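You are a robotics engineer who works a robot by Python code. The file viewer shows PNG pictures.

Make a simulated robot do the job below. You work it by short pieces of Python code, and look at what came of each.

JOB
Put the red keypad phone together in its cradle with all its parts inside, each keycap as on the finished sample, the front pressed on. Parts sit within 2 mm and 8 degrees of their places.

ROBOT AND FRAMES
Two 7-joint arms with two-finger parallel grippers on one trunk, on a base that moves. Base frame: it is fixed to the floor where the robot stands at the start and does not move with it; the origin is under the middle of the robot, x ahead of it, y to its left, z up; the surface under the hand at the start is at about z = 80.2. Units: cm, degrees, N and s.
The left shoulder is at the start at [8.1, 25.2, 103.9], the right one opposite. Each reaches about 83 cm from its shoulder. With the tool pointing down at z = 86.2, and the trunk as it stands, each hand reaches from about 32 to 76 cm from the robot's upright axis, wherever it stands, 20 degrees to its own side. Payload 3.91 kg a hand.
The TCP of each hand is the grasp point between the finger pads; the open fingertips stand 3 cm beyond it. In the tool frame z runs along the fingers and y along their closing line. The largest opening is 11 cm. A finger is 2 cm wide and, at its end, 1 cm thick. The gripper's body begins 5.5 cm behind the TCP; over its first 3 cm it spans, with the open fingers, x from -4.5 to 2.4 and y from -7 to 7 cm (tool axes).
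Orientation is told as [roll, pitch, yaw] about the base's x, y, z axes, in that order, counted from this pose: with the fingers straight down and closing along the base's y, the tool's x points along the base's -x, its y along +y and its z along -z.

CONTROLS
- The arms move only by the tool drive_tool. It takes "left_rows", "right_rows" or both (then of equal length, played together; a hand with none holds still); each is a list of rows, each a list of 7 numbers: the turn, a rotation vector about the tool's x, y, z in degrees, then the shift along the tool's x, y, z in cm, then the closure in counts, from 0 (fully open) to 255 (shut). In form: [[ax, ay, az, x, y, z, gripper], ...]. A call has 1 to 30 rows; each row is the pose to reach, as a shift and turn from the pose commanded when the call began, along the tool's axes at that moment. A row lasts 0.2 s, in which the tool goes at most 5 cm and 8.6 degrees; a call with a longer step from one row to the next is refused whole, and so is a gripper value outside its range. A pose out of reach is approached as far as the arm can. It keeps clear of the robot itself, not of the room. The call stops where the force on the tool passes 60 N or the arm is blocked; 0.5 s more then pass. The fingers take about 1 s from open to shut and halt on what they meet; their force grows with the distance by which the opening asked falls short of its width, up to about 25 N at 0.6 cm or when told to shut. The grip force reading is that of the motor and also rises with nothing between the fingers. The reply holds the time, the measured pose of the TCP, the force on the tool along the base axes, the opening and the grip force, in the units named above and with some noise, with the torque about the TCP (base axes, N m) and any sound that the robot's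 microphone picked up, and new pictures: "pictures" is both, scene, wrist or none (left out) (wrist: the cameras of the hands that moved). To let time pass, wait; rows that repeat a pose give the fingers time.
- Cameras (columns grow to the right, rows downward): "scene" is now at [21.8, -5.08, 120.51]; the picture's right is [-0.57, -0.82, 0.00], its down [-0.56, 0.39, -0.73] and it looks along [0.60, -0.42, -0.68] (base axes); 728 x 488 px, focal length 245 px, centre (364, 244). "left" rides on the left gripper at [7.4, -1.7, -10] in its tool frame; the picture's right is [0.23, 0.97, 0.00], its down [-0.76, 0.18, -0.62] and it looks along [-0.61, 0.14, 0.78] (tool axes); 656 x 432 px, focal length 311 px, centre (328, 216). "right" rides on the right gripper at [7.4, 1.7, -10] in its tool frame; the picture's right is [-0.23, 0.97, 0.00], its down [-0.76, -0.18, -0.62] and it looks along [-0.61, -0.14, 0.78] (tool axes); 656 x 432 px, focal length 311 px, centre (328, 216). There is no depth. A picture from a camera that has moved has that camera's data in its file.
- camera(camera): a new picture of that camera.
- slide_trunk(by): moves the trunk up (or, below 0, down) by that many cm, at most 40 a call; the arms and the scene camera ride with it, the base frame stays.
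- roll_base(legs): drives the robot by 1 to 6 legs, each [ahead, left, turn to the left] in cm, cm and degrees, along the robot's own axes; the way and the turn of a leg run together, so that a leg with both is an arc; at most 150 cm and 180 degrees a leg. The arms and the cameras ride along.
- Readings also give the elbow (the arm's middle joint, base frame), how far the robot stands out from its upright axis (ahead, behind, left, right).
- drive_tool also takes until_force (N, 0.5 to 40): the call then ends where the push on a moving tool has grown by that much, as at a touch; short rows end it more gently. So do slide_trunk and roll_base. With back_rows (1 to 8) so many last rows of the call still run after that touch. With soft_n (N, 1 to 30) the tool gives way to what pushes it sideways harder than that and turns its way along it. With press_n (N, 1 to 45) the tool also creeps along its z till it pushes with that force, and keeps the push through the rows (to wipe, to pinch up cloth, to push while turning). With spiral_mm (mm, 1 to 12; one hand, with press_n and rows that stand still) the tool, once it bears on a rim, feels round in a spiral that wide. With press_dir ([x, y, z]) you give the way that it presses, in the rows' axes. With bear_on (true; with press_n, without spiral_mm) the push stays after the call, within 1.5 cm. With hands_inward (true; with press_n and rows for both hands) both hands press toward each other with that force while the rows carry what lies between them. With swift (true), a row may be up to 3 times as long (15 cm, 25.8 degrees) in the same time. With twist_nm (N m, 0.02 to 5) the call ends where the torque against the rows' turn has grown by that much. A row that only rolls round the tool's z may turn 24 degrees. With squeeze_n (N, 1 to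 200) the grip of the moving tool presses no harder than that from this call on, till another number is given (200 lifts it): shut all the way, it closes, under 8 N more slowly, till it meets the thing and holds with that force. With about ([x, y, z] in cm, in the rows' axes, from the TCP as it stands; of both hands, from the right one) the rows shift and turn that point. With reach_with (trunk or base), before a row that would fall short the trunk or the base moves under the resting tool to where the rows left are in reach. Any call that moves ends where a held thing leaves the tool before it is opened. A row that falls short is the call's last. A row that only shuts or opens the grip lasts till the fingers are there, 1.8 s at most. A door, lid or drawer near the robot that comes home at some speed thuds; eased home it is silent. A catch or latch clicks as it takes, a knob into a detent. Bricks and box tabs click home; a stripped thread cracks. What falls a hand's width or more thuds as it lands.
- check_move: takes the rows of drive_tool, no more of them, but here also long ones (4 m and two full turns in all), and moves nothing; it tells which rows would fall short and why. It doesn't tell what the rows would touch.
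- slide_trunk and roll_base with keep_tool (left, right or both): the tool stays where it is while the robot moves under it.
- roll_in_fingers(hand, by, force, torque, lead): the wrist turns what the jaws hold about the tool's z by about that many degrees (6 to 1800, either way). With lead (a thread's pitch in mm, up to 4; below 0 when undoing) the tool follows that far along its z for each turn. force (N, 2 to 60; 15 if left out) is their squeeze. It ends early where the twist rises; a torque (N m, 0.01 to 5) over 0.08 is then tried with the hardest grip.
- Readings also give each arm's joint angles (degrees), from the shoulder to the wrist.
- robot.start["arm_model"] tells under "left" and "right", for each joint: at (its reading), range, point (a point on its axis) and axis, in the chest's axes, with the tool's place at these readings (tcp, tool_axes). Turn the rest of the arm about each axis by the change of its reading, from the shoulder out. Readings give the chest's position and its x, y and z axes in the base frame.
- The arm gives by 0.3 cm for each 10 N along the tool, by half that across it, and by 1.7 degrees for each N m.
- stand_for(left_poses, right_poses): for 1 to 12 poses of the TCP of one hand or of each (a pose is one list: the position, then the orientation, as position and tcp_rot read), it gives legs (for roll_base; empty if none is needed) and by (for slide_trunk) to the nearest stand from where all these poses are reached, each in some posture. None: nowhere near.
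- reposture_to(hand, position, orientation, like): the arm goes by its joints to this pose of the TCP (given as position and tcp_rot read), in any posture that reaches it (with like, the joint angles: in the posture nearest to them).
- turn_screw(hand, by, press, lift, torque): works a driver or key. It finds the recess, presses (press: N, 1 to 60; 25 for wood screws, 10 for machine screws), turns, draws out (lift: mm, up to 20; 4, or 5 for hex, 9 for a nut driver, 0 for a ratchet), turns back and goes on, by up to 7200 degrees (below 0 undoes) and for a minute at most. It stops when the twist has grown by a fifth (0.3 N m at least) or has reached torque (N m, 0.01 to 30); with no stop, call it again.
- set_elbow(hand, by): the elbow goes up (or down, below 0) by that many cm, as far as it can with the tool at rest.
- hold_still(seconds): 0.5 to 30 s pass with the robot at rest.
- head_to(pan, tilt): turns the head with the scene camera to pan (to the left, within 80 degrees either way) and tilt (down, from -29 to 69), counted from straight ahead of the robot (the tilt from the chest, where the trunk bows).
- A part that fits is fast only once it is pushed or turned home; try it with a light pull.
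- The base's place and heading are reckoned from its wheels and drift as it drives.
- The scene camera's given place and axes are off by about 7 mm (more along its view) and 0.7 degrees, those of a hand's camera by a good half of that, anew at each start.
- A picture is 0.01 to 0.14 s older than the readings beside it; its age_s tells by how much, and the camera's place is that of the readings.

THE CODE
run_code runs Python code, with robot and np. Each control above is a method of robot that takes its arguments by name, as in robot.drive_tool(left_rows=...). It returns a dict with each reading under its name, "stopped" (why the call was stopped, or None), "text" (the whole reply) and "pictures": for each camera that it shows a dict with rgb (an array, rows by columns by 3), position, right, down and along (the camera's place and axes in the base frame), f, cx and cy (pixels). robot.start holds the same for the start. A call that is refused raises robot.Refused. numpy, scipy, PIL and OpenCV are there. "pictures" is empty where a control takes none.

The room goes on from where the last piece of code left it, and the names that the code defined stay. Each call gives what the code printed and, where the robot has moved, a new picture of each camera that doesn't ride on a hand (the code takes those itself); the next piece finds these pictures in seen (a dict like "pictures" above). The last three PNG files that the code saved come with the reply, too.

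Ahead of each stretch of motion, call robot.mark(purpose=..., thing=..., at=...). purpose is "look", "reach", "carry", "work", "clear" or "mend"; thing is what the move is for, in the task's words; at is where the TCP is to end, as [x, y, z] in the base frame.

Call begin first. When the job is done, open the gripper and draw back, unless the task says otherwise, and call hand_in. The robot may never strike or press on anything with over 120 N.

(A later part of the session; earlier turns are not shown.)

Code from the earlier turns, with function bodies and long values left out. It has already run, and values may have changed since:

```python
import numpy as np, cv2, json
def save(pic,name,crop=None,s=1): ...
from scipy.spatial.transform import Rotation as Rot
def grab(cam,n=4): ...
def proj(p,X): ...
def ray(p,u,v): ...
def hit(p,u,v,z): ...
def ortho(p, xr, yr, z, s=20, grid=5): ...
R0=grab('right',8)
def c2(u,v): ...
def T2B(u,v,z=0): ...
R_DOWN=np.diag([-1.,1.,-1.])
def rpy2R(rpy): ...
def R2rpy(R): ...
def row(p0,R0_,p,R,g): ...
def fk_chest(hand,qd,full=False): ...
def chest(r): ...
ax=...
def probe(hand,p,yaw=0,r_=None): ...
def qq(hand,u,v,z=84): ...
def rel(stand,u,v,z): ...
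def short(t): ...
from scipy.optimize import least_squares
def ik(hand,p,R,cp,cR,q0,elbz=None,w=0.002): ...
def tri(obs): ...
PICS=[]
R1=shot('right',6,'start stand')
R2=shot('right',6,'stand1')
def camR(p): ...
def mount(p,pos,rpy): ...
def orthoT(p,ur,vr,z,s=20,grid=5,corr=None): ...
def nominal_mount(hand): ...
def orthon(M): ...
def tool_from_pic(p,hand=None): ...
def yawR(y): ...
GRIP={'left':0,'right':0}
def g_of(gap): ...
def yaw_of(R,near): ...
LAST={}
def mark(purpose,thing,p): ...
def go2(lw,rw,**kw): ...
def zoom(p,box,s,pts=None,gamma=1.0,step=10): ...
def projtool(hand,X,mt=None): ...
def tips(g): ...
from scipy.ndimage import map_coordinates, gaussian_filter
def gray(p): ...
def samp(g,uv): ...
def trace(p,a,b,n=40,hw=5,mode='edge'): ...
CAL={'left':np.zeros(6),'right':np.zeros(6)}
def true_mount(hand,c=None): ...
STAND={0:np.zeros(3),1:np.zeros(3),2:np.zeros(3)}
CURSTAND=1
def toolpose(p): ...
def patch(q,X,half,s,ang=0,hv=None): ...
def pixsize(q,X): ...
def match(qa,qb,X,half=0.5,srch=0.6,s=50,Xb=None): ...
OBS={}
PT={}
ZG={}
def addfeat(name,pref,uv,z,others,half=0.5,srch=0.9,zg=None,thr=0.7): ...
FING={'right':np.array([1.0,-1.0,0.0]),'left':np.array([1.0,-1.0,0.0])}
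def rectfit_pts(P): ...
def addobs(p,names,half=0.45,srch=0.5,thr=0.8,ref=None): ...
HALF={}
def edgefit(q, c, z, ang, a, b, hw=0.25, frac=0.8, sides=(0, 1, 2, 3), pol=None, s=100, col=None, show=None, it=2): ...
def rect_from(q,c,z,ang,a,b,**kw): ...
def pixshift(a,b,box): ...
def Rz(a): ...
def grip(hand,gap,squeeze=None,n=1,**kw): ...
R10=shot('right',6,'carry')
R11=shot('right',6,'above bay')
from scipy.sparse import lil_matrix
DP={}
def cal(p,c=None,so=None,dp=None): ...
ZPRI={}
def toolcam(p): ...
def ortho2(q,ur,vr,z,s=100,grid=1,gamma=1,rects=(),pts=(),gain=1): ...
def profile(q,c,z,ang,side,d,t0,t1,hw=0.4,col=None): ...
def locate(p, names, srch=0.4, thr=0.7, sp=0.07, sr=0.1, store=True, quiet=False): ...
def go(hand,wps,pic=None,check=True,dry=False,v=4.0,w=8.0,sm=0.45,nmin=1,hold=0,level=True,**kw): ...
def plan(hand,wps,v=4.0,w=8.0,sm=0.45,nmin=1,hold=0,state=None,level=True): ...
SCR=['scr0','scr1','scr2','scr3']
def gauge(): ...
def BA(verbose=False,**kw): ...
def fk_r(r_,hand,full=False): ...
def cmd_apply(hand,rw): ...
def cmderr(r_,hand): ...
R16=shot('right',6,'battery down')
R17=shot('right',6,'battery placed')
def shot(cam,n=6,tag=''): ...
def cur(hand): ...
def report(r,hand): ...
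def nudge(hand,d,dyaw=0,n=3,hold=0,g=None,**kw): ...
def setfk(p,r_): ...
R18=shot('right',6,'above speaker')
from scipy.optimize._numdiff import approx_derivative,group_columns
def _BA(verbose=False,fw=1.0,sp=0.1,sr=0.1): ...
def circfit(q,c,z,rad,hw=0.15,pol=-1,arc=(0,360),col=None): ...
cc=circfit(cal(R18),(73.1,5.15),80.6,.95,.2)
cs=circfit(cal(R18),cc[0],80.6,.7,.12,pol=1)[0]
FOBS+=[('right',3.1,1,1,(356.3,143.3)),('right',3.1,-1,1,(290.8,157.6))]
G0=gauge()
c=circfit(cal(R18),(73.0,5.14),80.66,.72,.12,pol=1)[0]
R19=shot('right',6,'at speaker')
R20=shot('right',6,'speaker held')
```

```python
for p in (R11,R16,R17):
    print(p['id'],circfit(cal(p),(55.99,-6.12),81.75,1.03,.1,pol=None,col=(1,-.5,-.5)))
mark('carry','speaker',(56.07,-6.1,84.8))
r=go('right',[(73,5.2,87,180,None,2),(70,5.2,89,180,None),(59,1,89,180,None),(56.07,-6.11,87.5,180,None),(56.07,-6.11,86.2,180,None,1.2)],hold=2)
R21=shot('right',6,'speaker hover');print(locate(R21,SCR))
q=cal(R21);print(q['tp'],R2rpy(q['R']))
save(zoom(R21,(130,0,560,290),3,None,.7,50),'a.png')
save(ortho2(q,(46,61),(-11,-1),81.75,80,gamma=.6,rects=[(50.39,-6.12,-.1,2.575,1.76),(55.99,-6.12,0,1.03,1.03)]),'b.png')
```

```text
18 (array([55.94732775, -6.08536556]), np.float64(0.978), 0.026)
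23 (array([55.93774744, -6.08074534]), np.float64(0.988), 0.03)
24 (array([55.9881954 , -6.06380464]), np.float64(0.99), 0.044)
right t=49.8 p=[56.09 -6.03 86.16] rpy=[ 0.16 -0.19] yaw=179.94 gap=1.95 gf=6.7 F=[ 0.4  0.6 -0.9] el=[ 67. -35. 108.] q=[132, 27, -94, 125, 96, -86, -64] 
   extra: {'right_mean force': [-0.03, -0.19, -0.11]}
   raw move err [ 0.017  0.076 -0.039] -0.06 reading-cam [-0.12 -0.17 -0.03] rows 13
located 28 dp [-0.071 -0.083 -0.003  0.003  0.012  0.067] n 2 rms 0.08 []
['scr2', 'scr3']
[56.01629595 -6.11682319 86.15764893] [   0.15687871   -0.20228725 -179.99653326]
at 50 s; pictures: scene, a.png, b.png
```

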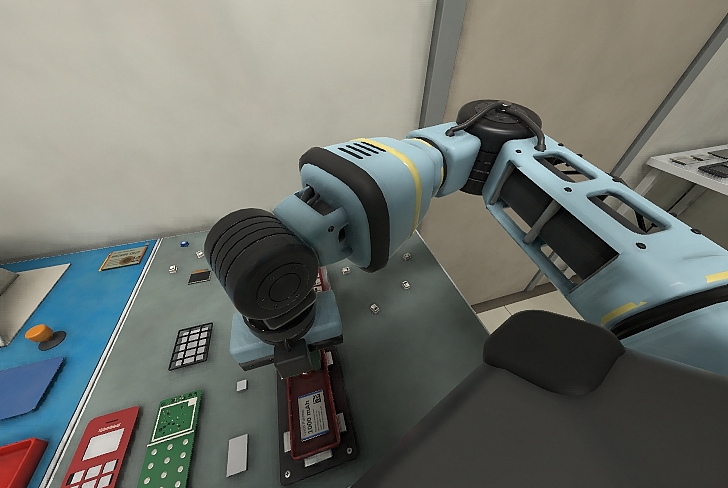

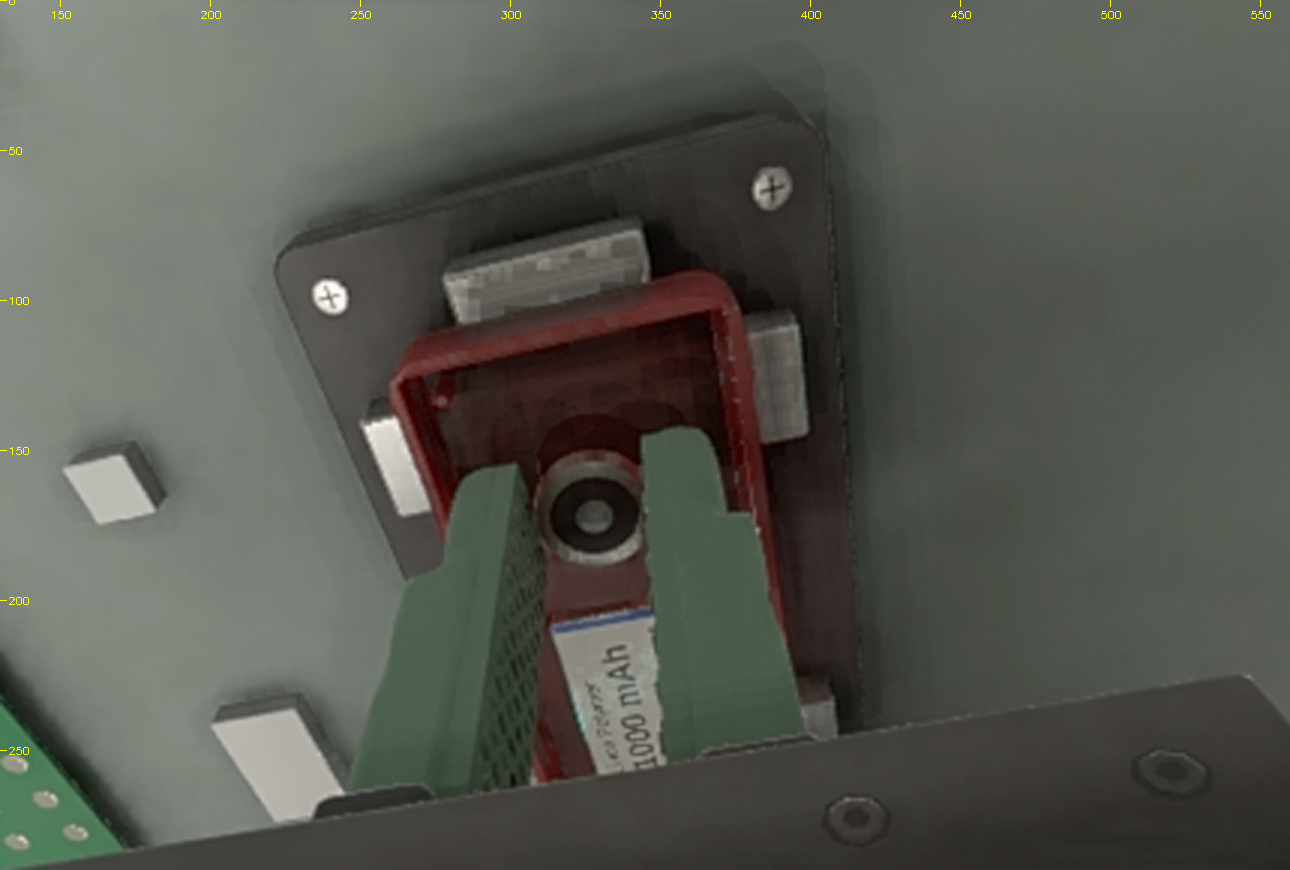

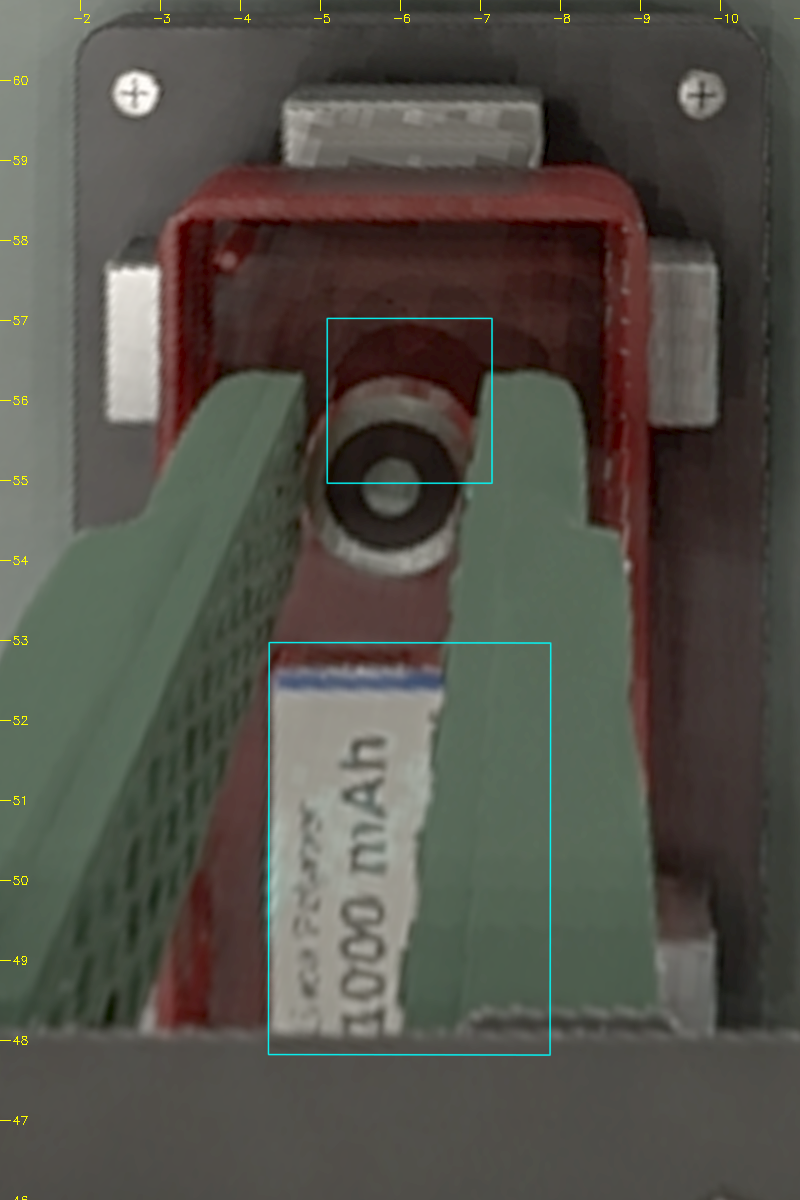

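```python
def addfeatX(name,pref,X,others,half=0.45,srch=0.4,zg=None,thr=0.75):
    HALF[name]=half;addfeat(name,pref,proj(cal(pref),X),X[2],others,half,srch,zg,thr)
addfeatX('bh',R17,np.array([51.7,-5.6,82.05]),[R21],.45,zg='b_in');addfeatX('b00',R17,np.array([49.3,-5.45,82.05]),[R21],.4,zg='b_in')
addfeatX('ris_s',R21,np.array([56.95,3.25,80.87]),[R1,R0,R10],.8,zg='ris')
BA(0);print(PT['bh'],PT['b00'],PT['ris_s'])
def circ_pts(c,z,rad,n=24): return [np.array([c[0]+rad*np.cos(a),c[1]+rad*np.sin(a),z]) for a in np.linspace(0,2*np.pi,n,endpoint=False)]
ims=[ortho2(cal(p),(54.4,57.6),(-7.7,-4.5),81.75,130,gamma=.7,gain=2,pts=circ_pts((55.96,-6.1),81.75,1.03,12)) for p in(R11,R16,R17,R10,R21,R1)]
save(np.vstack([np.hstack(ims[:3]),np.hstack(ims[3:])]),'a.png')
print(cal(R21)['tp'],circfit(toolcam(R21),(0.08,0),-2.67,.72,.12,pol=1))
```

```text
bh [51.7  -5.6  82.05] [(28, 0.96, [0.04, -0.01])]
b00 [49.3  -5.45 82.05] [(28, 0.89, [0.04, -0.01])]
ris_s [56.95  3.25 80.87] [(0, 0.95, [-0.02, 0.06]), (6, 0, None), (17, 0.98, [-0.0, 0.05])]
R [ 0.109  0.232 -0.812  0.007 -0.301 -0.167] sd [0.022 0.029 0.042 0.075 0.071 0.06 ]
L [ 0.  0.  0. -0. -0. -0.] sd [0.3 0.3 0.6 0.5 0.5 0.5]
stands [-0.277  0.212 -0.06   0.    -0.    -0.   ] fing [ 0.965 -0.962  0.091  1.    -1.    -0.   ]
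z groups {'b_in': (82.036, 0.056), 'batt': (80.691, 0.098), 'key': (81.024, 0.055), 'ris': (80.861, 0.058), 'scr': (81.083, 0.051)}
rms {0: 0.07, 1: 0.05, 4: 0.05, 6: 0.12, 9: 0.05, 11: 0.11, 13: 0.04, 14: 0.03, 15: 0.03, 17: 0.04, 18: 0.08, 19: 0.08, 20: 0.08, 21: 0.09, 22: 0.03, 23: 0.02, 24: 0.1, 25: 0.03, 28: 0.09}
gauge shift [-0.012 -0.012 -0.005] 0.012
[51.70057826 -5.60604555 82.03048057] [49.29633556 -5.45478977 82.03141279] [56.93773864  3.29673157 80.85385347]
[56.02402783 -6.11569287 86.18389689] (array([0.08540171, 0.0115325 ]), np.float64(0.739), 0.022)
at 50 s; pictures: a.png
```

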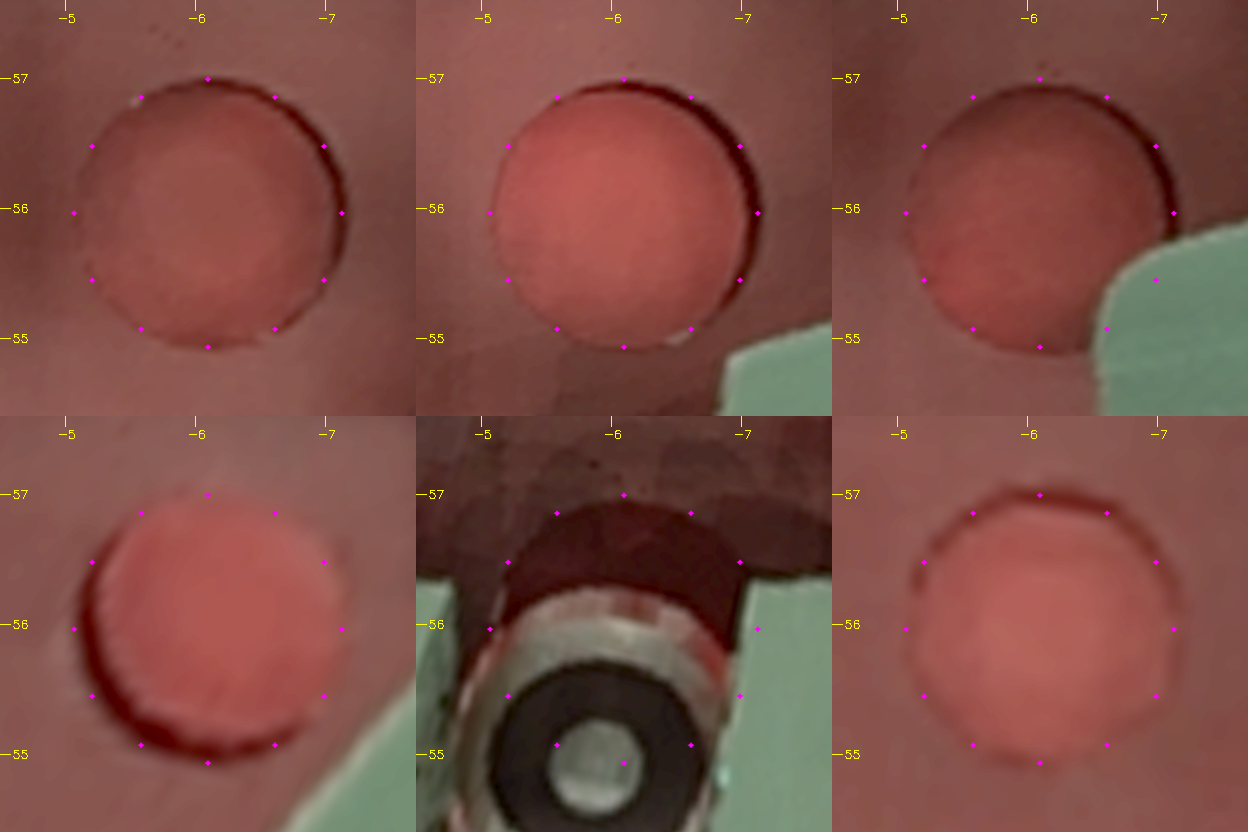

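```python
def held_at(q,X):  # a point given in the tool-cam frame, in table coordinates
    return q['tp']+q['R']@R_DOWN@np.array(X,float)
r=nudge('right',(0,-0.005,-1.1),n=4,hold=1,until_force=3)
R22=shot('right',6,'speaker hover');print(locate(R22,SCR+['ris_s','bh','b00']))
q=cal(R22);print(q['tp'],R2rpy(q['R']),'speaker bottom',held_at(q,(0.085,0.01,-3.13)))
save(ortho2(q,(53,59),(-9.2,-3.2),81.75,150,gamma=.7,gain=2,pts=circ_pts((55.95,-6.125),81.75,1.03,12)),'a.png')
```

```text
right t=51.0 p=[56.08 -5.98 85.11] rpy=[ 0.17 -0.19] yaw=180.06 gap=1.95 gf=7.3 F=[-0.  -0.2 -0.3] el=[ 67. -35. 107.] q=[131, 26, -95, 125, 94, -85, -64] 
   asked [ 0.    -0.005 -1.1  ] 0 fk moved [-0.011  0.054 -1.046] 0.13 dq asked [-1.04 -0.07 -1.06  0.14 -1.64  0.75  0.2 ] dq [-1.1 -0.2 -0.9  0.  -1.6  0.6  0.1]
located 29 dp [-0.059 -0.093  0.011 -0.004  0.018 -0.059] n 4 rms 0.06 []
['scr2', 'scr3', 'ris_s', 'bh']
[56.01709126 -6.07321332 85.12518516] [   0.17902581   -0.20586719 -179.99634613] speaker bottom [55.92084698 -6.09299936 81.9955573 ]
at 51 s; pictures: scene, a.png
```

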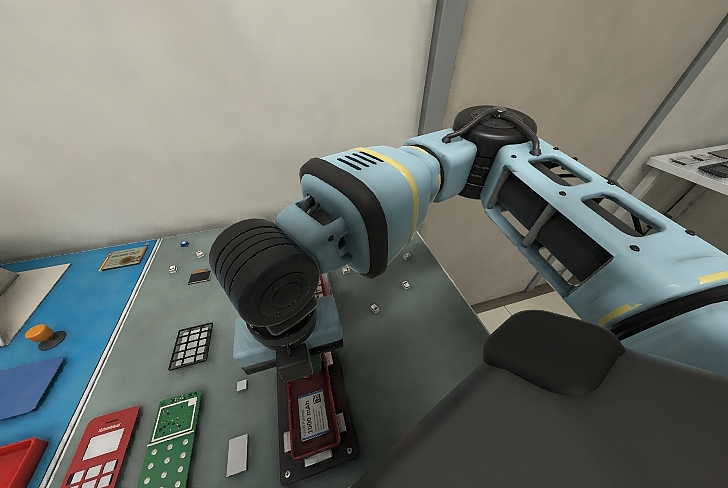

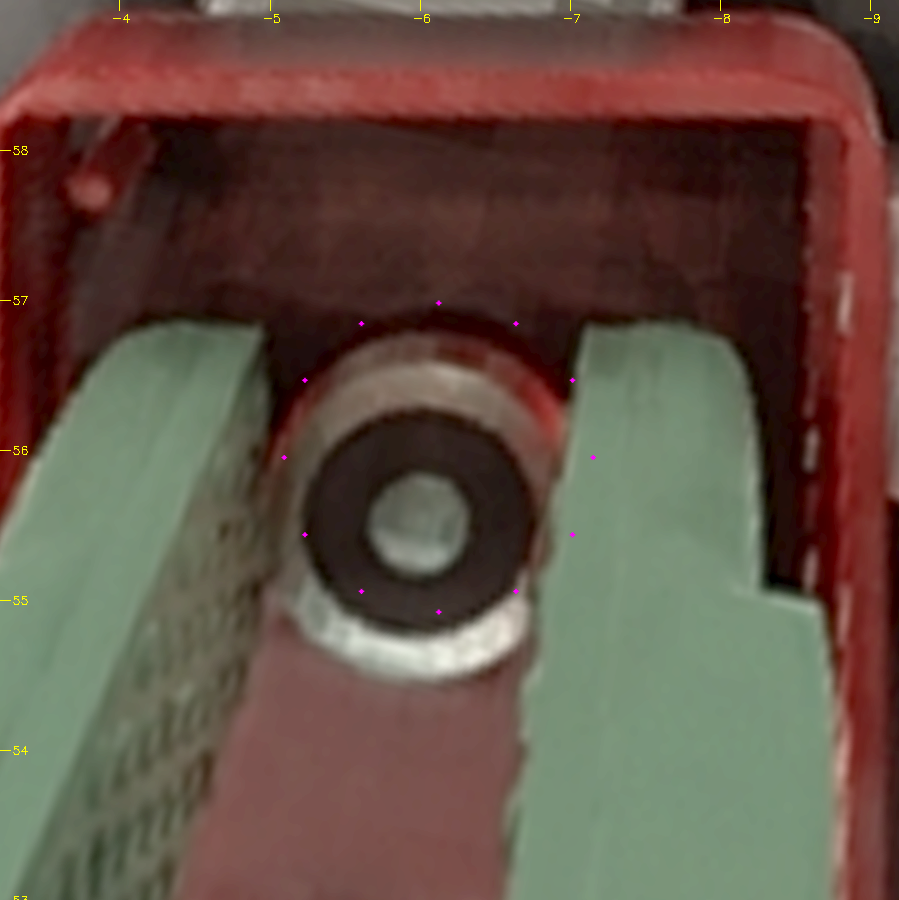

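```python
def steps(hand,pts,dyaw=0,g=None,**kw):
    # rows through given offsets (table axes) from the commanded pose; the turn is done in the first row
    r0=LAST['r'];p0,R=fk_r(r0,hand);Z=Rz(-STAND[CURSTAND][2]);g=GRIP[hand] if g is None else g
    rows=[[*(R.T@np.array([0,0,dyaw])).round(3).tolist(),*(R.T@Z@np.array(d[:3],float)).round(4).tolist(),g if len(d)<4 else int(round(g_of(d[3])))] for d in pts]
    r=robot.drive_tool(**{hand+'_rows':rows},**kw);GRIP[hand]=rows[-1][6];report(r,hand)
    p1,R1_=fk_r(r,hand);print('   fk moved',(p1-p0).round(3),round(Rot.from_matrix(R1_@R.T).as_rotvec(degrees=True)[2],2),'asked',np.round(pts[-1],3),round(dyaw,2))
    return r
def sink(hand,dxy,dz,step=0.07,dyaw=0,force=2.5,**kw):
    n=int(np.ceil(dz/step));return steps(hand,[(dxy[0]*min(1,(i+1)/2),dxy[1]*min(1,(i+1)/2),-dz*(i+1)/n) for i in range(n)],dyaw,until_force=force,**kw)
r=sink('right',(0.025,-0.03),0.55)
R23=shot('right',6,'speaker down');print(locate(R23,SCR+['ris_s','bh','b00']))
q=cal(R23);print(q['tp'],R2rpy(q['R']),'speaker bottom',held_at(q,(0.085,0.01,-3.13)),circfit(toolcam(R23),(0.08,0),-2.67,.72,.12,pol=1))
save(ortho2(q,(53,59),(-9.2,-3.2),81.75,150,gamma=.7,gain=2,pts=circ_pts((55.95,-6.125),81.75,1.03,12)),'a.png')
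```

```text
right t=52.9 p=[56.17 -5.89 84.86] rpy=[ 0.15 -0.08] yaw=179.99 gap=1.96 gf=6.8 F=[-0.3 -0.1  0.1] el=[ 67. -35. 107.] q=[130, 26, -95, 124, 94, -85, -64] stopped in row 7 (right hand): the force on the tool changed by as much as was asked; the commanded pose now l
   fk moved [ 0.098  0.091 -0.255] -0.08 asked [ 0.025 -0.03  -0.55 ] 0
located 30 dp [-0.106 -0.067  0.005 -0.003  0.092 -0.008] n 4 rms 0.14 []
['scr2', 'scr3', 'ris_s', 'bh']
[56.06817013 -5.95565513 84.86453051] [  0.15114605  -0.17456882 179.97955006] speaker bottom [55.97362766 -5.97387827 81.73484128] (array([0.09020102, 0.01116176]), np.float64(0.739), 0.009)
at 53 s; pictures: scene, a.png
```

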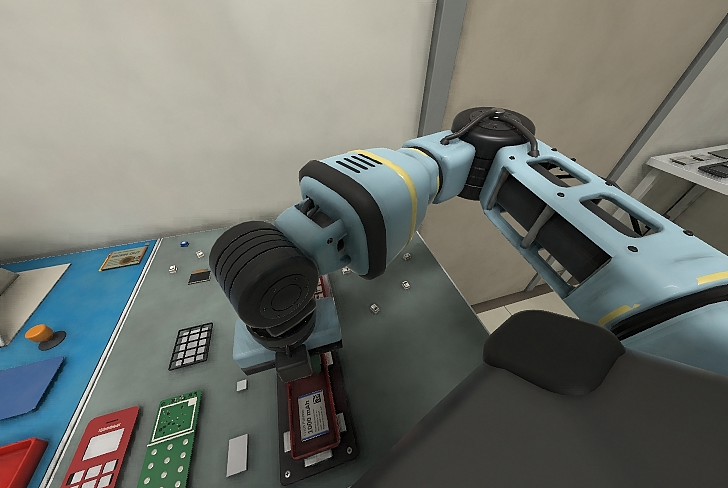

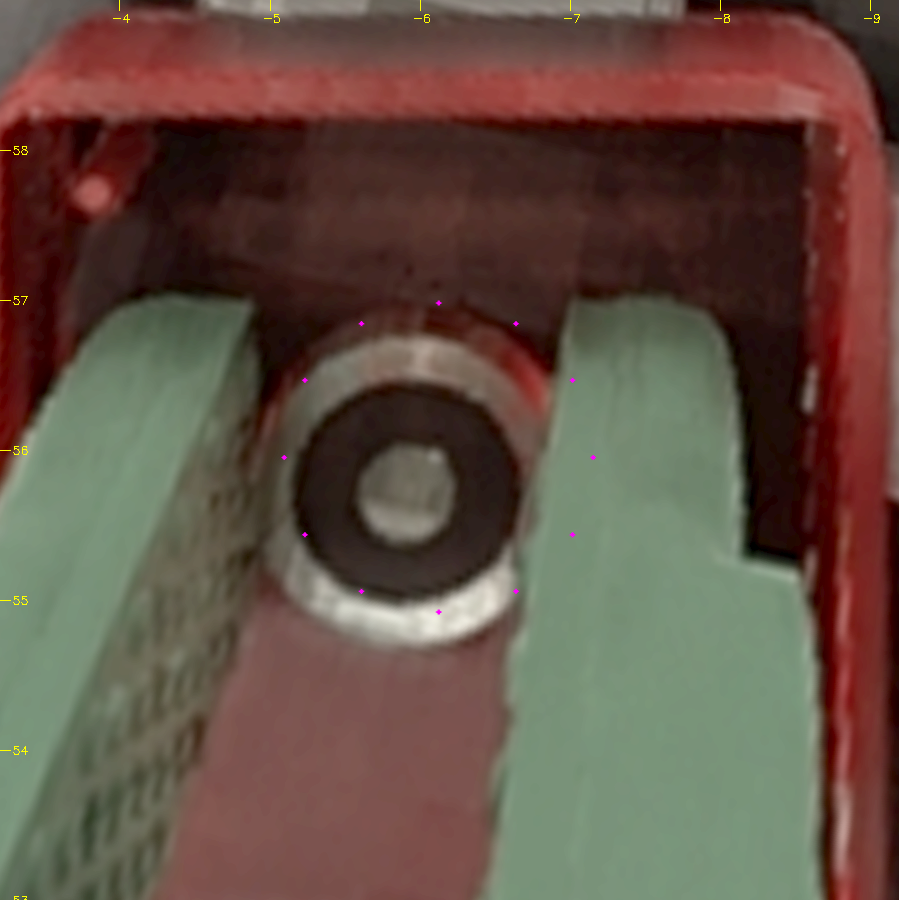

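```python
for p in (R18,R19,R20,R21,R22,R23): print(p['id'],p['q'],p['tp'][0].round(3),R2rpy(p['tp'][1]).round(2),'raw',p['raw'][0].round(2))
print(r['text'])
p0,R_,J=fk_r(r,'right',True);print(J.round(3))
```

```text
25 [130.6, 9.2, -93.6, 73.2, 97.2, -89.3, -98.1] [73.012  5.112 88.186] [  -0.23   -0.1  -179.91] raw [73.18  5.14 88.17]
26 [126.3, 9.3, -95.1, 73.7, 93.6, -86.0, -97.6] [73.042  5.077 83.636] [ -0.14   0.04 180.  ] raw [73.24  5.13 83.65]
27 [126.0, 9.1, -95.2, 73.3, 93.4, -85.8, -97.8] [73.113  5.158 83.334] [  -0.14    0.03 -179.99] raw [73.23  5.2  83.33]
28 [131.8, 26.6, -94.1, 124.7, 95.7, -85.6, -64.1] [56.087 -6.034 86.161] [  0.16  -0.19 179.94] raw [56.06 -6.13 86.21]
29 [130.7, 26.4, -95.0, 124.7, 94.1, -85.0, -64.0] [56.076 -5.98  85.115] [   0.17   -0.19 -179.94] raw [56.21 -6.06 85.27]
30 [130.4, 26.3, -95.2, 124.5, 93.6, -84.9, -64.0] [56.174 -5.889 84.86 ] [  0.15  -0.08 179.99] raw [56.11 -6.03 84.89]
time_s: 52.9
left_position: [56.49, 15.49, 103.4]
left_tcp_rot: [0.0, 0.0, -4.4]
left_ft_force: [0.0, -0.2, 0.3]
left_ft_torque: [-0.02, 0.03, 0.0]
left_finger_gap: 11.0
left_grip_force: 0.1
left_joint angles: [145.9, 69.8, -80.9, 113.5, -69.9, 113.6, -131.3]
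left_elbow: [37.48, 35.74, 109.02]
right_position: [49.46, -27.02, 84.91]
right_tcp_rot: [0.1, -0.1, 157.4]
right_ft_force: [-0.3, 0.0, 0.1]
right_ft_torque: [0.0, 0.03, -0.02]
right_finger_gap: 1.96
right_grip_force: 6.8
right_joint angles: [130.4, 26.3, -95.2, 124.5, 93.6, -84.9, -64.0]
right_elbow: [48.3, -58.03, 106.73]
right joints allow a turn about the tool's z of: [250.0, -100.0]
trunk travel left (down, up): [-29.4, 22.1]
robot x, y, heading: [12.32, -17.75, -4.4]
stands out: [47.1, 31.7, 62.4, 43.3]
chest position: [18.76, -18.08, 104.34]
chest axes: [[0.8271, -0.0642, -0.5585], [0.0774, 0.997, 0.0], [0.5568, -0.0432, 0.8295]]
head pan, tilt: [-34.9, 43.0]
stopped in row 7 (right hand): the force on the tool changed by as much as was asked; the commanded pose now lies on the row's line, as far along as the tool got
[[ 0.304  0.457 -0.002 -0.52  -0.297 -0.145 -0.   ]
 [ 0.1   -0.355  0.355 -0.222 -0.145  0.298  0.   ]
 [ 0.519  0.037  0.52  -0.037  0.001 -0.001 -0.   ]
 [ 0.313  0.107  0.985 -0.094 -0.437  0.899 -0.001]
 [-0.95   0.035 -0.142  0.055  0.895  0.438 -0.003]
 [ 0.    -0.994  0.101  0.994 -0.091 -0.002 -1.   ]]
at 53 s; pictures: none, as the robot has not moved
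```

```python
ALLR=[]
_report=report
def report(r,hand): ALLR.append((hand,r));_report(r,hand)
r=steps('right',[(0,0,.07),(-.01,-.06,.1),(-.02,-.12,.1),(-.025,-.15,.1),(-.025,-.15,.1)])
R24=shot('right',6,'speaker');locate(R24,SCR+['ris_s','bh','b00'])
q=cal(R24);print(q['tp'],R2rpy(q['R']),'speaker bottom',held_at(q,(0.088,0.011,-3.13)),R24['q'],r['chest position'])
```

```text
right t=53.9 p=[56.15 -6.04 85.01] rpy=[ 0.09 -0.12] yaw=179.99 gap=1.96 gf=6.7 F=[ 0.9 -0.2 -0.8] el=[ 67. -35. 106.] q=[130, 27, -95, 125, 94, -85, -64] 
   fk moved [-0.025 -0.148  0.155] 0.0 asked [-0.025 -0.15   0.1  ] 0
located 31 dp [-0.125 -0.101 -0.013 -0.037  0.083 -0.016] n 4 rms 0.12 []
[56.02374753 -6.13731763 85.00104045] [  0.13123262  -0.20453044 179.97427977] speaker bottom [55.92456684 -6.15544216 81.87140794] [130.5, 26.6, -95.0, 124.8, 93.8, -85.0, -64.0] [18.77, -18.08, 104.34]
at 54 s; pictures: scene
```

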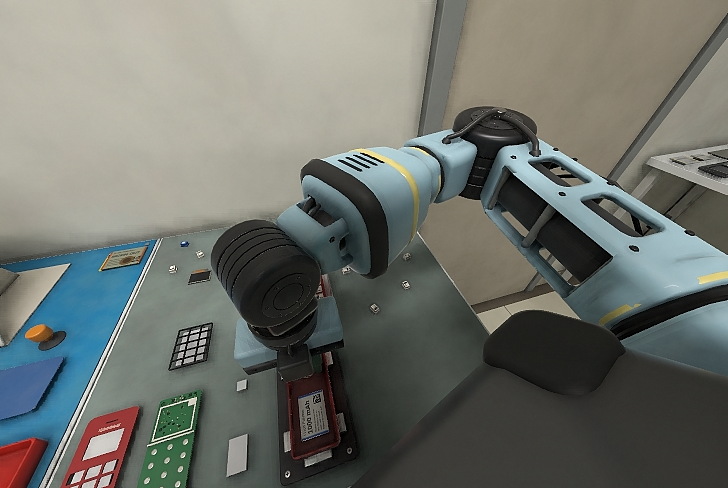

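```python
r=steps('right',[(.01,.01,-.045),(.02,.02,-.09),(.02,.02,-.09)])
R25=shot('right',6,'speaker');locate(R25,SCR+['ris_s','bh','b00'])
q=cal(R25);print(q['tp'],R2rpy(q['R']),'speaker bottom',held_at(q,(0.088,0.011,-3.13)),R25['q'],r['chest position'])
```

```text
right t=54.6 p=[56.14 -6.07 84.91] rpy=[ 0.18 -0.14] yaw=179.99 gap=1.96 gf=6.8 F=[-0.   0.1 -0.2] el=[ 67. -35. 106.] q=[130, 27, -95, 125, 94, -85, -64] 
   fk moved [-0.01  -0.035 -0.104] -0.0 asked [ 0.02  0.02 -0.09] 0
located 32 dp [-0.106 -0.065 -0.003 -0.004  0.062 -0.006] n 4 rms 0.11 []
[56.03374859 -6.13635366 84.90734803] [  0.18393961  -0.20385706 179.98267281] speaker bottom [55.93460652 -6.15737201 81.77773239] [130.4, 26.6, -95.1, 124.8, 93.7, -85.0, -64.0] [18.76, -18.08, 104.34]
at 55 s; pictures: scene
```

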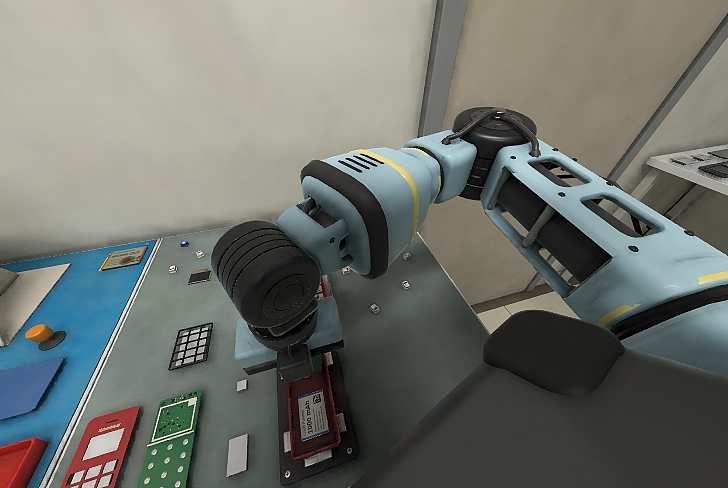

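```python
mark('clear','speaker',(56.03,-6.14,84.9))
r=grip('right',2.3)
R26=shot('right',6,'speaker released');locate(R26,SCR+['ris_s','bh','b00'])
q=cal(R26)
for z in(82.0,82.2): print(z,circfit(q,(55.95,-6.125),z,.73,.15,pol=1))
save(np.hstack([ortho2(cal(p),(54,58),(-8.1,-4.1),81.75,150,gamma=.7,gain=2,pts=circ_pts((55.95,-6.125),81.75,1.03,12)) for p in(R25,R26)]),'a.png')
```

```text
right t=55.2 p=[56.14 -6.07 84.91] rpy=[ 0.18 -0.14] yaw=179.99 gap=2.34 gf=0.0 F=[ 0.   0.4 -0.2] el=[ 67. -35. 106.] q=[130, 27, -95, 125, 94, -85, -64] 
   extra: {'right_mean force': [0.36, 0.13, 0.12]}
located 33 dp [-0.114 -0.066 -0.009  0.012  0.036 -0.01 ] n 4 rms 0.10 []
82.0 (array([55.91468374, -6.13880239]), np.float64(0.738), 0.004)
82.2 (array([56.02762289, -6.16602529]), np.float64(0.725), 0.005)
at 55 s; pictures: scene, a.png
```

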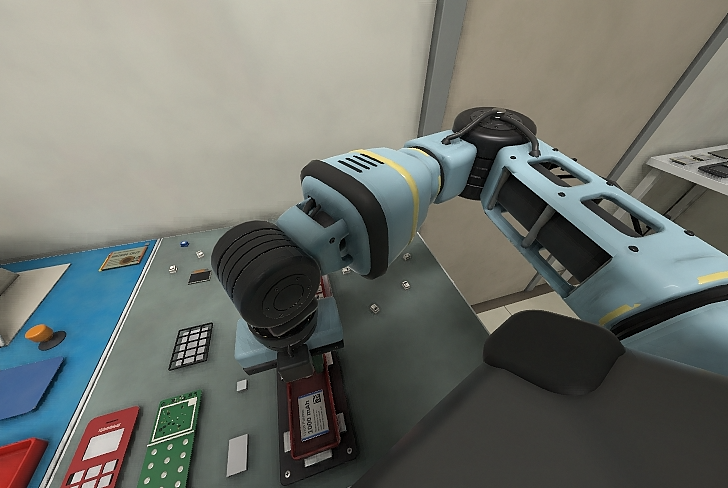

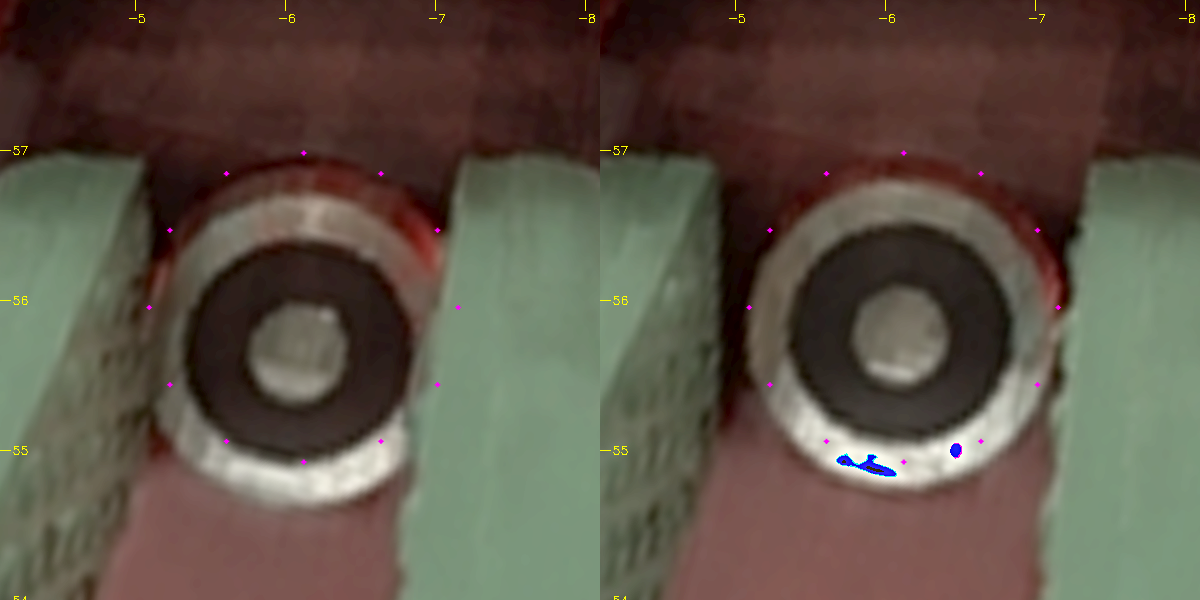

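```python
def ortho2(q,ur,vr,z,s=100,grid=1,gamma=1,rects=(),pts=(),gain=1):
    im=ortho(q,ur,vr,z,s,0).astype(float)
    im=np.ascontiguousarray((255*np.clip(gain*im/255.,0,1)**gamma).astype(np.uint8))
    def px(u,v): return (int(round(((vr[1]-v)*s-.5)*16)),int(round(((ur[1]-u)*s-.5)*16)))
    for x in np.arange(np.ceil(ur[0]/grid)*grid,ur[1],grid):
        r_=int((ur[1]-x)*s); cv2.line(im,(0,r_),(10,r_),(255,255,0),1); cv2.putText(im,'%g'%x,(12,r_+4),0,0.4,(255,255,0),1)
    for y in np.arange(np.ceil(vr[0]/grid)*grid,vr[1],grid):
        c=int((vr[1]-y)*s); cv2.line(im,(c,0),(c,10),(255,255,0),1); cv2.putText(im,'%g'%y,(c-8,22),0,0.4,(255,255,0),1)
    for rc in rects:
        cu,cv_,an,a,b=rc[:5];zz=rc[5] if len(rc)>5 else z;col=rc[6] if len(rc)>6 else (0,255,255)
        P=[Rz(an)@np.array([i*a,j*b,0])+[cu,cv_,zz] for i,j in((1,1),(1,-1),(-1,-1),(-1,1))]
        P=[hit(q,*proj(q,X),z) for X in P]
        for k in range(4): cv2.line(im,px(*P[k][:2]),px(*P[(k+1)%4][:2]),col,1,cv2.LINE_AA,4)
    for X in pts:
        X=hit(q,*proj(q,X),z) if len(X)>2 else X
        cv2.circle(im,px(*X[:2]),32,(255,0,255),-1,cv2.LINE_AA,4)
    return im
mark('reach','circuit board',(52.3,11.45,84))
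r=go('right',[(56.03,-6.14,87,180,None,1.2),(55.5,-3,88.5,180,3.5),(52.3,11.45,88.5,180,7.0)],pic=R26,sm=.35,hold=1)
R27=shot('right',6,'above pcb');print(locate(R27,SCR+['ris_s','ris_b','pcb_sq','bh','b00']))
save(zoom(R27,(0,0,656,300),2,step=50),'a.png')
save(ortho2(cal(R27),(45,60),(7,24),81.1,75,gamma=.8),'b.png')
```

```text
right t=57.9 p=[52.23 11.4  88.33] rpy=[0.   0.46] yaw=180.12 gap=7.02 gf=0.0 F=[-0.8 -0.2  0.1] el=[ 63. -18. 108.] q=[132, -4, -91, 94, 98, -88, -64] 
   raw move err [-0.185 -0.117 -0.184] 0.12 reading-cam [ 0.01 -0.17 -0.1 ] rows 10
located 34 dp [-0.05  -0.064  0.006 -0.035  0.032 -0.069] n 3 rms 0.24 []
['scr1', 'pcb_sq', 'b00']
at 58 s; pictures: scene, a.png, b.png
```

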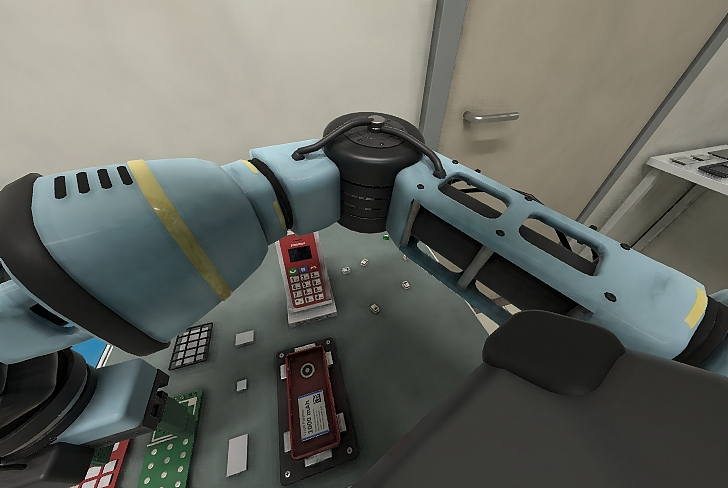

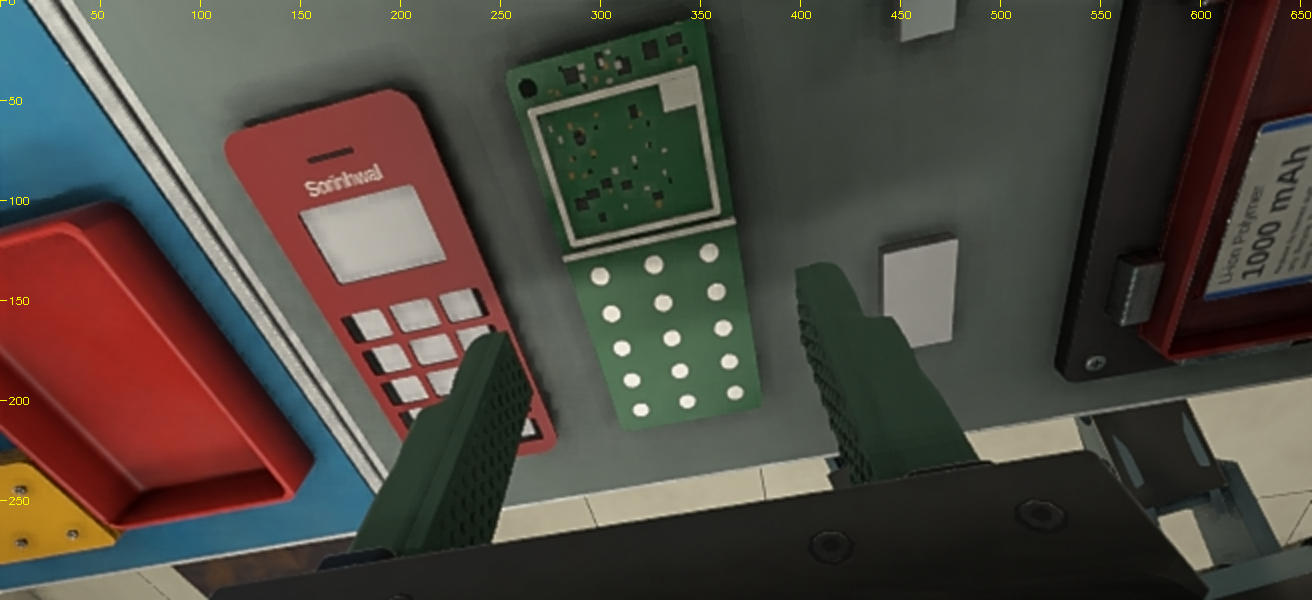

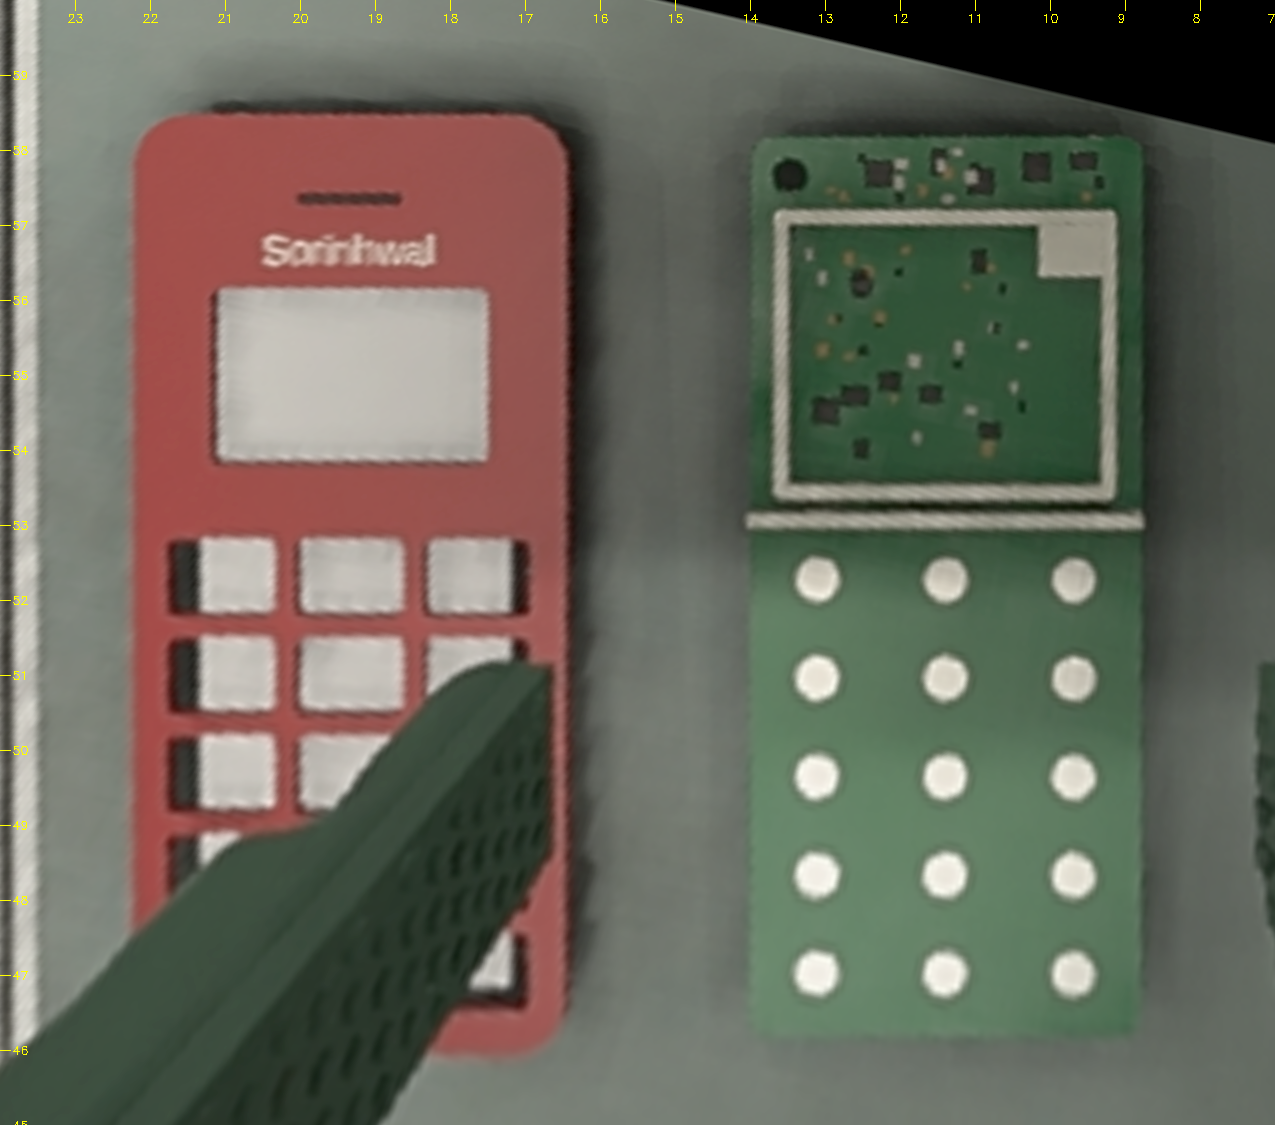

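```python
qa=cal(R27)
for i,u in enumerate([52.27,50.96,49.65,48.33,47.02]):
    for j,v in enumerate([13.11,11.40,9.70]):
        c=circfit(qa,(u,v),81.1,.29,.12)[0]
        addfeatX('d%d%d'%(i,j),R27,np.r_[c,81.1],[R1,R0]+([R21] if j==2 else []),.5,.4,zg='dome',thr=.85)
addfeatX('pc1',R27,np.array([54.7,12.5,81.1]),[R1,R10],.6,.4,zg='pcb');addfeatX('pc2',R27,np.array([57.7,11.4,81.1]),[R1,R10],.42,.4,zg='pcb');addfeatX('pc3',R27,np.array([57.68,13.48,81.1]),[R1,R10],.32,.3,zg='pcb')
addfeatX('fr_win',R27,np.array([55.0,19.3,81.1]),[R1,R0],2.0,.5,zg='front')
BA(0)
import matplotlib;matplotlib.use('Agg');import matplotlib.pyplot as plt
fig,ax=plt.subplots(4,1,figsize=(12,12))
C0=(52.55,-6.125);ZR=82.7
for k,(d,rng) in enumerate([(6.15,(-1.5,1.5)),(6.15,(-1.5,1.5)),(2.8,(1.5,4.5)),(2.8,(3.5,5))]):
    for p in(R11,R16,R17,R21,R25,R10,R1):
        if k==1 and p['id'] in(R21['id'],R25['id'],R10['id']): continue
        o,g=profile(cal(p),C0,ZR,-.2,k,d,*((0.3,1.8) if k==1 else rng),.5,col=(1,-.5,-.5));ax[k].plot(o,g,label=str(p['id']))
    ax[k].legend();ax[k].grid();ax[k].set_title('side %d'%k)
plt.tight_layout();plt.savefig('a.png',dpi=95)
```

```text
d00 [52.28 13.1  81.1 ] [(0, 0.94, [-0.03, -0.07]), (6, 0.94, [-0.0, -0.07])]
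d01 [52.27 11.39 81.1 ] [(0, 0.96, [-0.02, -0.07]), (6, 0.96, [-0.02, -0.07])]
d02 [52.26  9.68 81.1 ] [(0, 0.96, [-0.03, -0.09]), (6, 0.96, [-0.02, -0.09]), (28, 0.92, [0.06, -0.2])]
d10 [50.96 13.1  81.1 ] [(0, 0.98, [-0.06, -0.06]), (6, 0.98, [-0.05, -0.07])]
d11 [50.95 11.39 81.1 ] [(0, 0.97, [-0.06, -0.07]), (6, 0.97, [-0.06, -0.08])]
d12 [50.95  9.68 81.1 ] [(0, 0.97, [-0.06, -0.08]), (6, 0.96, [-0.07, -0.09]), (28, 0.93, [0.04, -0.2])]
d20 [49.64 13.11 81.1 ] [(0, 0.96, [-0.05, -0.07]), (6, 0.96, [-0.06, -0.07])]
d21 [49.64 11.39 81.1 ] [(0, 0.97, [-0.05, -0.07]), (6, 0.97, [-0.05, -0.06])]
d22 [49.64  9.68 81.1 ] [(0, 0.97, [-0.05, -0.07]), (6, 0.99, [-0.04, -0.06]), (28, 0.93, [0.06, -0.18])]
d30 [48.33 13.11 81.1 ] [(0, 0.98, [-0.05, -0.05]), (6, 0.98, [-0.05, -0.04])]
d31 [48.33 11.4  81.1 ] [(0, 0.98, [-0.06, -0.06]), (6, 0.97, [-0.06, -0.05])]
d32 [48.33  9.68 81.1 ] [(0, 0.99, [-0.05, -0.06]), (6, 0.99, [-0.05, -0.06]), (28, 0.94, [0.05, -0.19])]
d40 [47.02 13.11 81.1 ] [(0, 0.12, [-0.14, 0.04]), (6, 0.98, [-0.07, -0.04])]
d41 [47.01 11.4  81.1 ] [(0, 0, None), (6, 0.95, [-0.07, -0.07])]
d42 [47.01  9.69 81.1 ] [(0, 0.65, [0.16, -0.08]), (6, 0.97, [-0.07, -0.07]), (28, 0, None)]
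pc1 [54.7 12.5 81.1] [(0, 0.91, [-0.03, -0.06]), (17, 0.81, [0.04, -0.12])]
pc2 [57.7 11.4 81.1] [(0, 0.83, [0.02, -0.04]), (17, 0.74, [0.02, -0.08])]
pc3 [57.68 13.48 81.1 ] [(0, 0.91, [0.04, -0.05]), (17, 0.87, [0.06, -0.05])]
fr_win [55.  19.3 81.1] [(0, 0.97, [-0.07, -0.06]), (6, 0.96, [-0.05, -0.05])]
R [ 0.135  0.234 -0.837 -0.028 -0.365 -0.15 ] sd [0.018 0.025 0.037 0.058 0.057 0.053]
L [ 0.  0.  0. -0. -0. -0.] sd [0.3 0.3 0.6 0.5 0.5 0.5]
stands [-0.262  0.244  0.011  0.    -0.    -0.   ] fing [ 0.957 -0.964  0.098  1.    -1.    -0.   ]
z groups {'b_in': (82.05, 0.046), 'batt': (80.738, 0.094), 'dome': (81.009, 0.049), 'front': (80.958, 0.064), 'key': (81.07, 0.051), 'pcb': (81.077, 0.054), 'ris': (80.859, 0.049), 'scr': (81.091, 0.045)}
rms {0: 0.09, 1: 0.06, 4: 0.05, 6: 0.1, 9: 0.06, 11: 0.11, 13: 0.04, 14: 0.03, 15: 0.03, 17: 0.12, 18: 0.07, 19: 0.09, 20: 0.09, 21: 0.1, 22: 0.03, 23: 0.04, 24: 0.12, 25: 0.04, 28: 0.08, 29: 0.05, 30: 0.1, 31: 0.07, 32: 0.05, 33: 0.06, 34: 0.08}
gauge shift [-0.044 -0.034 -0.013] 0.023
Traceback (most recent call last):
  File "code62", line 10, in <module>
    import matplotlib;matplotlib.use('Agg');import matplotlib.pyplot as plt
    ^^^^^^^^^^^^^^^^^
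ModuleNotFoundError: No module named 'matplotlib'
at 58 s; pictures: none, as the robot has not moved
```

```python
COLS=[(255,0,0),(0,160,0),(0,0,255),(200,150,0),(200,0,200),(0,170,170),(0,0,0),(120,120,120)]
def plot(curves,title='',W=1200,H=280,xstep=0.1):
    im=np.full((H,W,3),255,np.uint8);x0=min(c[0].min() for c in curves);x1=max(c[0].max() for c in curves)
    y0=min(c[1].min() for c in curves);y1=max(c[1].max() for c in curves)
    for x in np.arange(np.ceil(x0/xstep)*xstep,x1,xstep):
        X=int((x-x0)/(x1-x0)*W);cv2.line(im,(X,0),(X,H),(220,220,220),1);cv2.putText(im,'%.2f'%x,(X-14,H-3),0,0.4,(0,0,0),1)
    for k,c in enumerate(curves):
        P=np.stack([(c[0]-x0)/(x1-x0)*W,H-15-(c[1]-y0)/(y1-y0+1e-9)*(H-30)],1)
        cv2.polylines(im,[(P*16).astype(np.int32)],False,COLS[k%8],1,cv2.LINE_AA,4);cv2.putText(im,str(c[2]),(5+45*k,14),0,0.5,COLS[k%8],1)
    cv2.putText(im,title,(W-200,14),0,0.5,(0,0,0),1);return im
C0=(52.55,-6.125);ZR=82.7;ims=[]
for k,(d,rng) in enumerate([(6.15,(-1.5,1.5)),(6.15,(0.9,1.9)),(2.8,(2.0,5)),(2.8,(4.6,5.3))]):
    cs=[]
    for p in(R11,R16,R17,R21,R25,R10,R1):
        if k==1 and p['id'] in(R21['id'],R25['id'],R10['id']): continue
        o,g=profile(cal(p),C0,ZR,-.2,k,d,*rng,.5,col=(1,0,0));cs.append((o,g,p['id']))
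    ims.append(plot(cs,'side %d'%k))
save(np.vstack(ims),'a.png')
print([(p['id'],cal(p)['position'].round(1).tolist()) for p in(R11,R16,R17,R21,R25,R10,R1)])
```

```text
[(18, [52.4, 1.4, 100.3]), (23, [52.3, 1.5, 95.6]), (24, [53.3, 2.0, 99.3]), (28, [63.7, -8.0, 97.0]), (32, [63.7, -8.0, 95.7]), (17, [72.5, -22.8, 102.7]), (0, [42.7, -4.3, 113.8])]
at 58 s; pictures: a.png
```

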